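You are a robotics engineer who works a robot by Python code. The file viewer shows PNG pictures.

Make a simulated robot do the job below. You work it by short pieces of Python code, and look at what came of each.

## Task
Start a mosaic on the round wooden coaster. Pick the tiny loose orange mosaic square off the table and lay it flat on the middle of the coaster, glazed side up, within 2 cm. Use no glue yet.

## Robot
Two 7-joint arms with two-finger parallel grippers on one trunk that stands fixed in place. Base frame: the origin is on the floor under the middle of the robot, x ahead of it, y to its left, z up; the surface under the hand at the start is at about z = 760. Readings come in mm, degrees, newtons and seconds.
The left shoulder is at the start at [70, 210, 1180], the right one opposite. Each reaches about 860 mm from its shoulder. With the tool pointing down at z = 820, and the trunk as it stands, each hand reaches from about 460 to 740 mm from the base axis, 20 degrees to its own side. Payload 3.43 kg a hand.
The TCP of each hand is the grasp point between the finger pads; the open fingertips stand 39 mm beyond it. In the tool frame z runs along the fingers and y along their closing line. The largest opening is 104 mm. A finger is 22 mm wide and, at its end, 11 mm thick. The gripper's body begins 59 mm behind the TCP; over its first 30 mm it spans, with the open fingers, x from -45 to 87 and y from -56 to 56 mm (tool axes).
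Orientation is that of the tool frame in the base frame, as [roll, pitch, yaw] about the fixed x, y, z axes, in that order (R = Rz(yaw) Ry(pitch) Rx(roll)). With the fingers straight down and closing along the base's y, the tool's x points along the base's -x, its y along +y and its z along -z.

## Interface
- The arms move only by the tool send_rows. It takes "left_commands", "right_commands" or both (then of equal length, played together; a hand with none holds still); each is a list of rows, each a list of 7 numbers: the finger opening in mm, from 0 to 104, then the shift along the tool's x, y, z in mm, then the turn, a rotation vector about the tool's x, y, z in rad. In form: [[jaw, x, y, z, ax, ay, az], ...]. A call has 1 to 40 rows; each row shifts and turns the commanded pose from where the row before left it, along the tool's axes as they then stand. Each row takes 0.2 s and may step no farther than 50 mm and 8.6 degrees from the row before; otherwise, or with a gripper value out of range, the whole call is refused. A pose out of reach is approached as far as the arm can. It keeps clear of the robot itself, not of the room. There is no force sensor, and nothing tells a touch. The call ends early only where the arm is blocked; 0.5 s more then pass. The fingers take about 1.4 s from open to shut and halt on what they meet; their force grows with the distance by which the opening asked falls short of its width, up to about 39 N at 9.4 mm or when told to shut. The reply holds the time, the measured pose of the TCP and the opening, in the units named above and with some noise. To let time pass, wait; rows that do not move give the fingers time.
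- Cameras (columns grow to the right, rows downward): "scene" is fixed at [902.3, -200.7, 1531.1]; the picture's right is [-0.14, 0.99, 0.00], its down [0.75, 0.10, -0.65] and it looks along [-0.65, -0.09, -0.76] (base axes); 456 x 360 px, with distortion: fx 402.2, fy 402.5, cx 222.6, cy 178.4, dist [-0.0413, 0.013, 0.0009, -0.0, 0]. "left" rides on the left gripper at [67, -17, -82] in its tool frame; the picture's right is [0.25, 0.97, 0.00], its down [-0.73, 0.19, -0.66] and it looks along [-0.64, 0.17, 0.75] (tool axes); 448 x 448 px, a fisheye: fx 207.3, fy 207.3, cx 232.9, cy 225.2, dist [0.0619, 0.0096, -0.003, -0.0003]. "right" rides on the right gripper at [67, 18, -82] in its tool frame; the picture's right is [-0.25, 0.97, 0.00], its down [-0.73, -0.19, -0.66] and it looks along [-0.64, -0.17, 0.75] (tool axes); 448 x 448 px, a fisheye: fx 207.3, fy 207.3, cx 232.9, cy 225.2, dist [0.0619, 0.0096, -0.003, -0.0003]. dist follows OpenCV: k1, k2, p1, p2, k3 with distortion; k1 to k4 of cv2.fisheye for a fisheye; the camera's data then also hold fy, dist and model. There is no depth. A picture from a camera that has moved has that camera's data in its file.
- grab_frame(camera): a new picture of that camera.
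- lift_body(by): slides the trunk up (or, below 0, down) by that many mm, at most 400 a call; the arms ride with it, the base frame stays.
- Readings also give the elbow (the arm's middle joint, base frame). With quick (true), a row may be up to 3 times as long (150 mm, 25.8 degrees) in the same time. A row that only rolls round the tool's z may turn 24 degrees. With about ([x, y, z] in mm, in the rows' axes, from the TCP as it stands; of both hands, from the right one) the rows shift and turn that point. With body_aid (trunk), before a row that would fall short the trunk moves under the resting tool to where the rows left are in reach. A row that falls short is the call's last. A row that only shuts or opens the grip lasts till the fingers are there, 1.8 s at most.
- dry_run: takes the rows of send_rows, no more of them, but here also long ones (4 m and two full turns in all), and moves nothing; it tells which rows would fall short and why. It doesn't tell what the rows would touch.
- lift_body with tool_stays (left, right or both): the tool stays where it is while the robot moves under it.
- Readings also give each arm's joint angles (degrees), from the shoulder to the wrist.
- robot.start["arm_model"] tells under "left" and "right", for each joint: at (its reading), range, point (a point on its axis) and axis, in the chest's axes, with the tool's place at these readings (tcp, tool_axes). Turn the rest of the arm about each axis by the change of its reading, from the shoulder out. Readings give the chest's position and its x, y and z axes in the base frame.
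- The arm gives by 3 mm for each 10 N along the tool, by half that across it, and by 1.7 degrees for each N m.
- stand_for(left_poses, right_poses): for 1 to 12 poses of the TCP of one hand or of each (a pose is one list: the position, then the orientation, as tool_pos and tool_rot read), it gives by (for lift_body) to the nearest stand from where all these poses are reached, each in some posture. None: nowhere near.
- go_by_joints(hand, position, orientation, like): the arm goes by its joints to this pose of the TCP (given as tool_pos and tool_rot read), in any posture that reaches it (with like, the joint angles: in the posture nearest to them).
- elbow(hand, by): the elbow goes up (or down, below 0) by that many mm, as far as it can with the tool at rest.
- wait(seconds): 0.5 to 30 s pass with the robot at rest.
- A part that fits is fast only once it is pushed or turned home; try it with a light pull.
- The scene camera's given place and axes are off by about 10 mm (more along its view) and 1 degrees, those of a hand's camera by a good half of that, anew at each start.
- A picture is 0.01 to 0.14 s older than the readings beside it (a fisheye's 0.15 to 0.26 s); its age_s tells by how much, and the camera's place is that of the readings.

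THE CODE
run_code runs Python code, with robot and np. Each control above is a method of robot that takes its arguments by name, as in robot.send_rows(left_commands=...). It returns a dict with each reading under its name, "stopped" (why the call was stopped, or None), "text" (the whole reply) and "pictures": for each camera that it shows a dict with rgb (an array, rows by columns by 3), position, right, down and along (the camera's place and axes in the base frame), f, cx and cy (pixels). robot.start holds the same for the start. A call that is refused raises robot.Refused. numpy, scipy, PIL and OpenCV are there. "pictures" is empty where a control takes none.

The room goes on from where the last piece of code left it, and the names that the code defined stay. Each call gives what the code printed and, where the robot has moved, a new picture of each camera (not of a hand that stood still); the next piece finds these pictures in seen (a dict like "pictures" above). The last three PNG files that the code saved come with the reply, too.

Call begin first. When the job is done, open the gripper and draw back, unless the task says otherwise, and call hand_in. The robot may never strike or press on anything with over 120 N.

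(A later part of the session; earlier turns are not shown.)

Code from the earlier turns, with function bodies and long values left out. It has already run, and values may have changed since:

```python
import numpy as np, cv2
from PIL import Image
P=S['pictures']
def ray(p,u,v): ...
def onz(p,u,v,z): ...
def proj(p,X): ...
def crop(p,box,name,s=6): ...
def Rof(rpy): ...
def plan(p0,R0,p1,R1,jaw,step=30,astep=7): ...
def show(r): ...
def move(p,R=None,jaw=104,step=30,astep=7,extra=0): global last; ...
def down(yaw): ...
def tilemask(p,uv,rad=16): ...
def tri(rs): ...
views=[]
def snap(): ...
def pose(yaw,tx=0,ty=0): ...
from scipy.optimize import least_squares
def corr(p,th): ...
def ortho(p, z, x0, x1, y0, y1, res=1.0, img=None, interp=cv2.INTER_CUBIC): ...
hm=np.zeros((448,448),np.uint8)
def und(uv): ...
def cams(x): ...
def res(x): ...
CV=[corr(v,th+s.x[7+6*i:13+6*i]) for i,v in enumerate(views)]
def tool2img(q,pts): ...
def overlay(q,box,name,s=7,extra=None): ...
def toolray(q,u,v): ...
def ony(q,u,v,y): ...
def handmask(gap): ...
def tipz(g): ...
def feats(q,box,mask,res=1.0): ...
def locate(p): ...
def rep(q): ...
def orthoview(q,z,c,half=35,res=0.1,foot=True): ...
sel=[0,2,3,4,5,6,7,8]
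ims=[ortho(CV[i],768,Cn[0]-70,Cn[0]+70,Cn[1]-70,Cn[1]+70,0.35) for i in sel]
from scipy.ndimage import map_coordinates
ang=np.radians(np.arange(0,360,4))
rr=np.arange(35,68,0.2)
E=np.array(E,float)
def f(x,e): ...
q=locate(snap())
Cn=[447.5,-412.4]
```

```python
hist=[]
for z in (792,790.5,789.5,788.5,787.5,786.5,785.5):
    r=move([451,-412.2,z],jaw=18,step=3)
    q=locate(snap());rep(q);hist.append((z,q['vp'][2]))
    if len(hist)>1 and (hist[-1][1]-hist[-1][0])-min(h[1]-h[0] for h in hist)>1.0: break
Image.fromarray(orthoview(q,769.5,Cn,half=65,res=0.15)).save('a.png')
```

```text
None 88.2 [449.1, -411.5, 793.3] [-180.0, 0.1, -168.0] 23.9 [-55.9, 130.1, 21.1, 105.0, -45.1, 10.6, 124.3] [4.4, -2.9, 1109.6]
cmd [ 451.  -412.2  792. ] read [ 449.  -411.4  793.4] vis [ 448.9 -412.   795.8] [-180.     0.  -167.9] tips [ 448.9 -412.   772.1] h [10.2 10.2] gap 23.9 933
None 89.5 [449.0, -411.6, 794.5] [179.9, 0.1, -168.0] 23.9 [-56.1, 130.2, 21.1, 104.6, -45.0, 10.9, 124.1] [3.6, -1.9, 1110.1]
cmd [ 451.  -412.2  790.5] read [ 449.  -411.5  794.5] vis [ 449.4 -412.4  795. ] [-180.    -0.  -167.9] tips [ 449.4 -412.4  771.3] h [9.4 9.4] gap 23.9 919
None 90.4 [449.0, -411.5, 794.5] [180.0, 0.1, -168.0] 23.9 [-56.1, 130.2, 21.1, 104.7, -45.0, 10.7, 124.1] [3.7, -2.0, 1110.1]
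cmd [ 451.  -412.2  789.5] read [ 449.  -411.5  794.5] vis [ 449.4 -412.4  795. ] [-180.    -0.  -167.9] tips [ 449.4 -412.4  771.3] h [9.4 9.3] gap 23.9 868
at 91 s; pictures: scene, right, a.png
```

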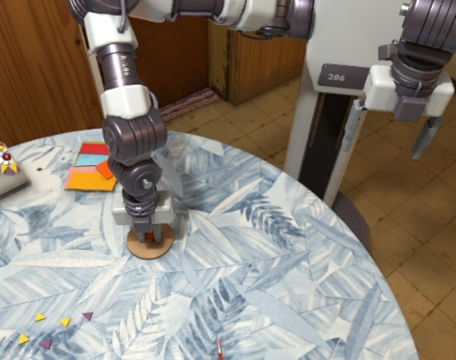

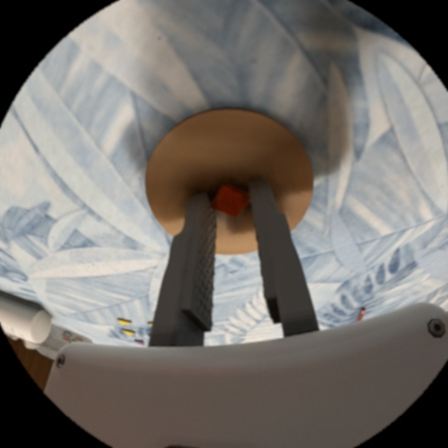

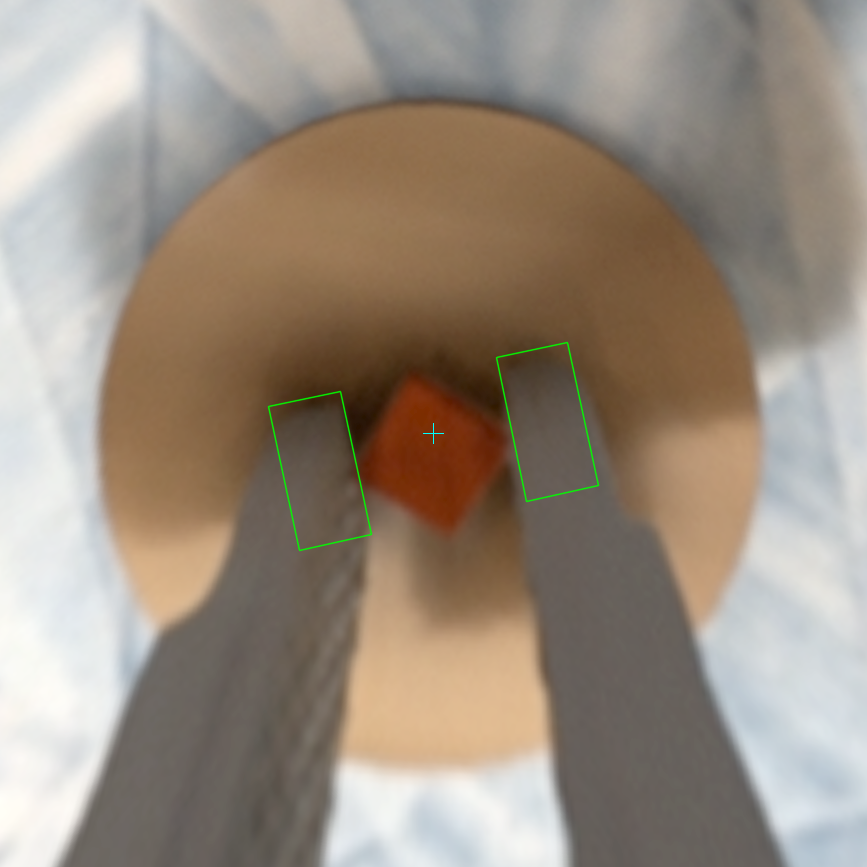

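```python
r=move([451,-412.2,788],jaw=18,step=3)
q=locate(snap());rep(q)
ims=[np.array(Image.fromarray(v['rgb']).crop((195,170,270,230)).resize((600,480),Image.BICUBIC)) for v in (views[-9],views[-5],views[-1])]
Image.fromarray(np.clip(255*(np.hstack(ims)/255.)**.6,0,255).astype(np.uint8)).save('a.png')
```

```text
None 91.5 [449.0, -411.4, 794.4] [-179.9, 0.1, -168.0] 23.9 [-56.2, 130.2, 21.1, 104.6, -45.0, 10.7, 124.1] [3.1, -1.6, 1110.2]
cmd [ 451.  -412.2  788. ] read [ 449.  -411.4  794.4] vis [ 449.4 -412.3  794.9] [-179.9   -0.  -167.9] tips [ 449.4 -412.3  771.2] h [9.3 9.2] gap 23.9 925
at 92 s; pictures: scene, a.png
```

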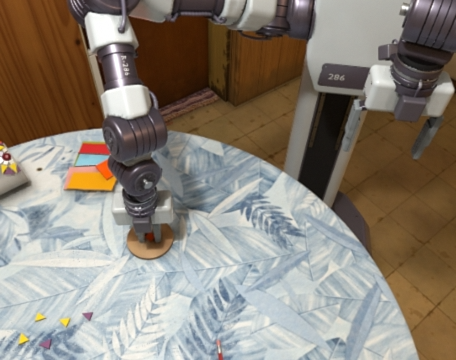

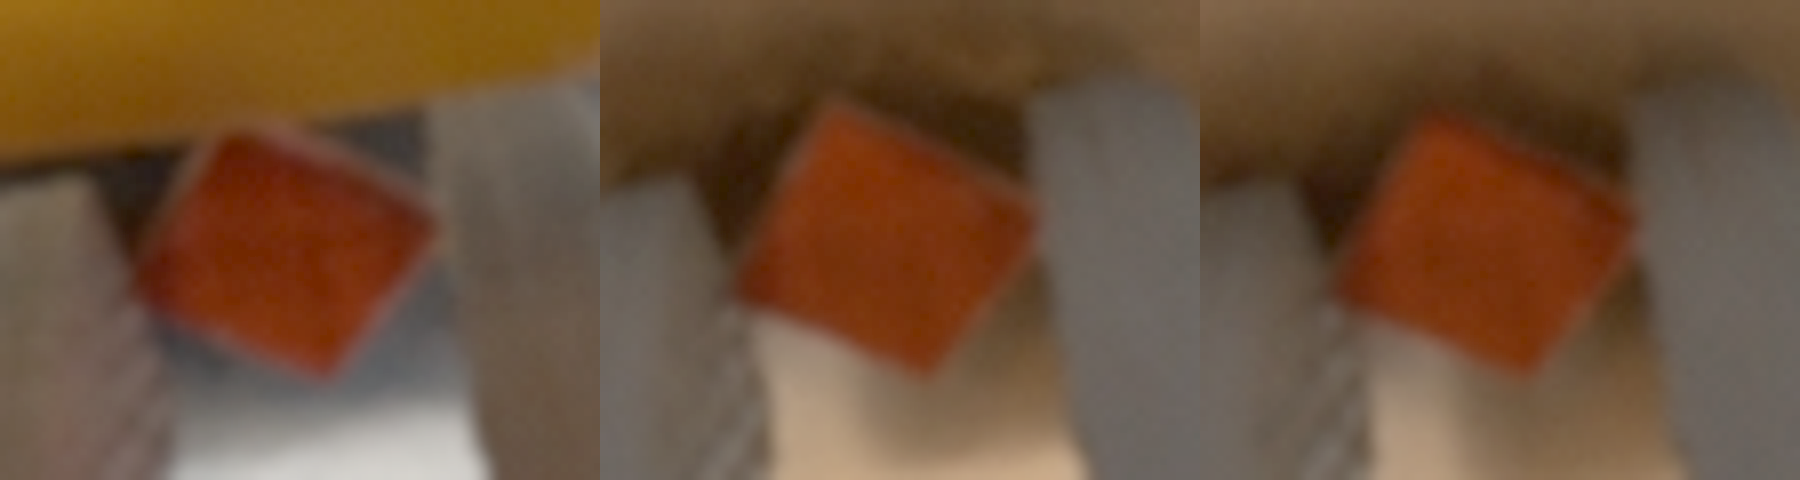

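```python
r=move([451,-412.2,791.3],jaw=18,step=2,extra=1)
r=move([451,-412.2,792.2],jaw=28,extra=3)
r=move([451,-412.2,794],jaw=33,extra=2)
q=locate(snap());rep(q)
r=move([451,-412.2,810],jaw=33,step=4)
r=move([451,-412.2,850],jaw=33,step=15)
r=move([465,-412.2,870],jaw=104,step=15,extra=5)
q=locate(snap());rep(q)
Image.fromarray(orthoview(q,773,Cn,half=65,res=0.15,foot=False)).save('a.png')
```

```text
None 92.7 [449.1, -411.4, 794.5] [179.9, 0.0, -167.9] 23.9 [-56.0, 130.2, 21.1, 104.8, -45.0, 10.8, 124.2] [4.0, -2.2, 1109.9]
None 93.9 [449.4, -411.4, 794.9] [179.9, 0.0, -167.9] 28.2 [-55.9, 130.1, 21.1, 104.9, -45.1, 10.8, 124.2] [3.9, -2.2, 1110.0]
None 94.6 [450.5, -413.0, 797.2] [179.8, -0.1, -167.9] 33.1 [-55.6, 130.2, 21.0, 104.6, -45.3, 11.3, 124.0] [4.0, -2.2, 1110.0]
cmd [ 451.  -412.2  794. ] read [ 450.2 -413.   797. ] vis [ 449.8 -413.2  797.8] [ 179.9   -0.  -167.9] tips [ 449.8 -413.1  772.5] h [10.5 10.6] gap 33.1 1004
None 96.7 [450.4, -413.0, 813.9] [179.8, -0.1, -167.9] 33.1 [-52.9, 130.1, 20.8, 105.5, -46.9, 12.5, 124.1] [4.0, -2.2, 1110.0]
None 97.9 [449.7, -411.3, 853.3] [179.8, 0.0, -167.9] 33.1 [-46.2, 130.2, 20.3, 107.1, -50.9, 16.3, 124.2] [3.9, -2.2, 1110.0]
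None 99.3 [463.6, -410.5, 873.2] [179.9, -0.1, -167.9] 104.2 [-45.1, 132.3, 21.0, 104.4, -52.0, 20.0, 123.6] [3.9, -2.2, 1110.0]
cmd [ 465.  -412.2  870. ] read [ 463.6 -410.5  873.2] vis [ 463.4 -411.3  873.4] [ 1.799e+02 -1.000e-01 -1.679e+02] tips [ 463.3 -411.3  835.4] h [73.4 73.6] gap 104.2 1598
at 100 s; pictures: scene, right, a.png
```

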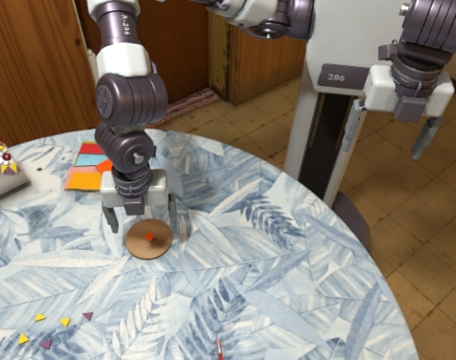

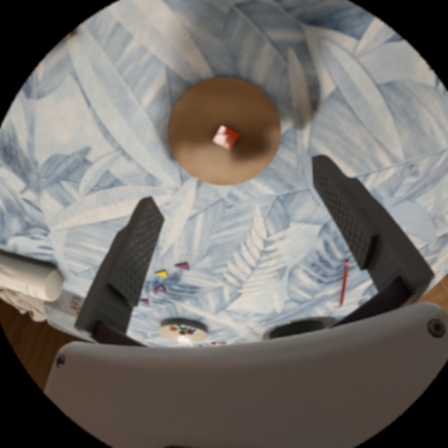

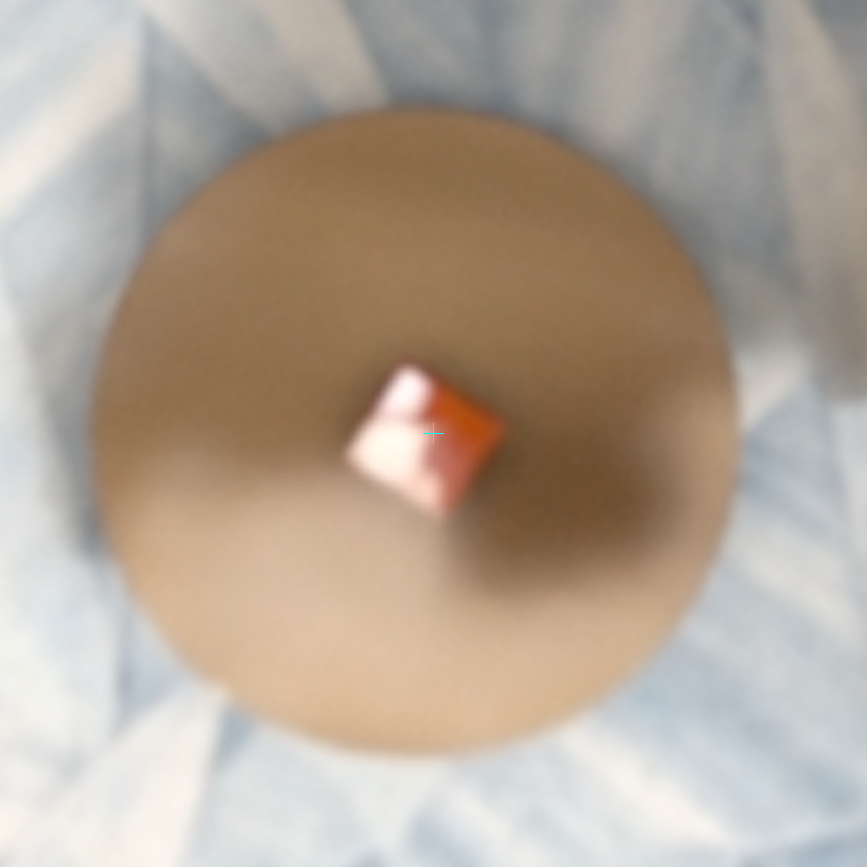

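```python
r=move([420,-440,960],down(180),jaw=104,step=25)
robot.wait(seconds=2)
g=robot.grab_frame(camera='scene')['pictures']['scene']
Image.fromarray(np.hstack([P['scene']['rgb'][110:,:260],g['rgb'][110:,:260]])).resize((1560,750),Image.BICUBIC).save('a.png')
```

```text
None 101.6 [418.8, -438.3, 964.7] [179.9, 0.2, -179.9] 104.2 [-24.9, 128.0, 16.4, 109.3, -64.8, 27.2, 129.4] [3.8, -2.3, 1110.0]
at 104 s; pictures: scene, right, a.png
```

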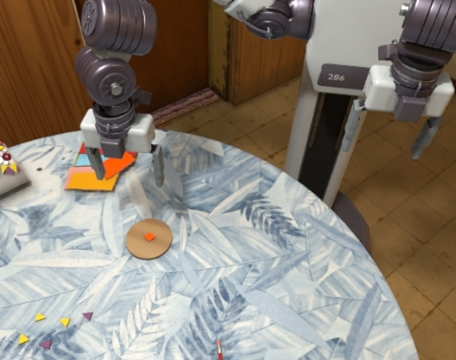

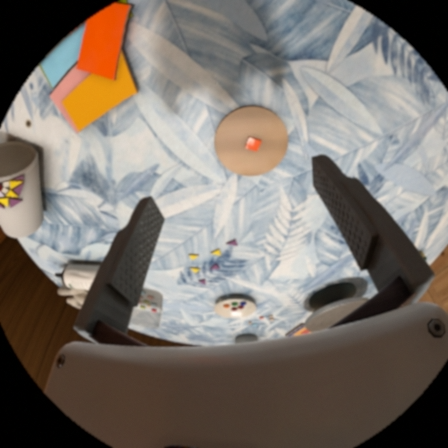

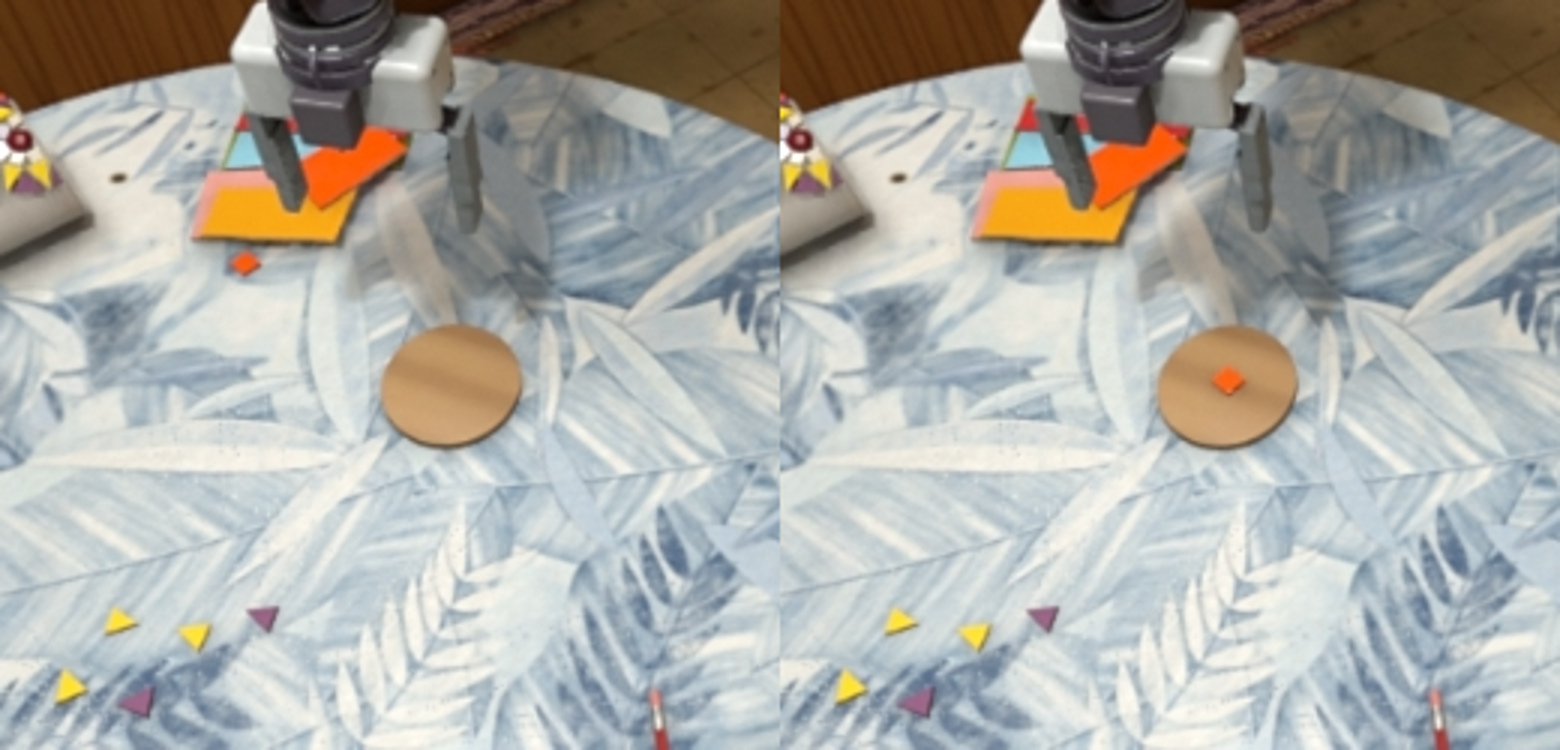

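Request:
hand_in()

```text
Handed in.
```

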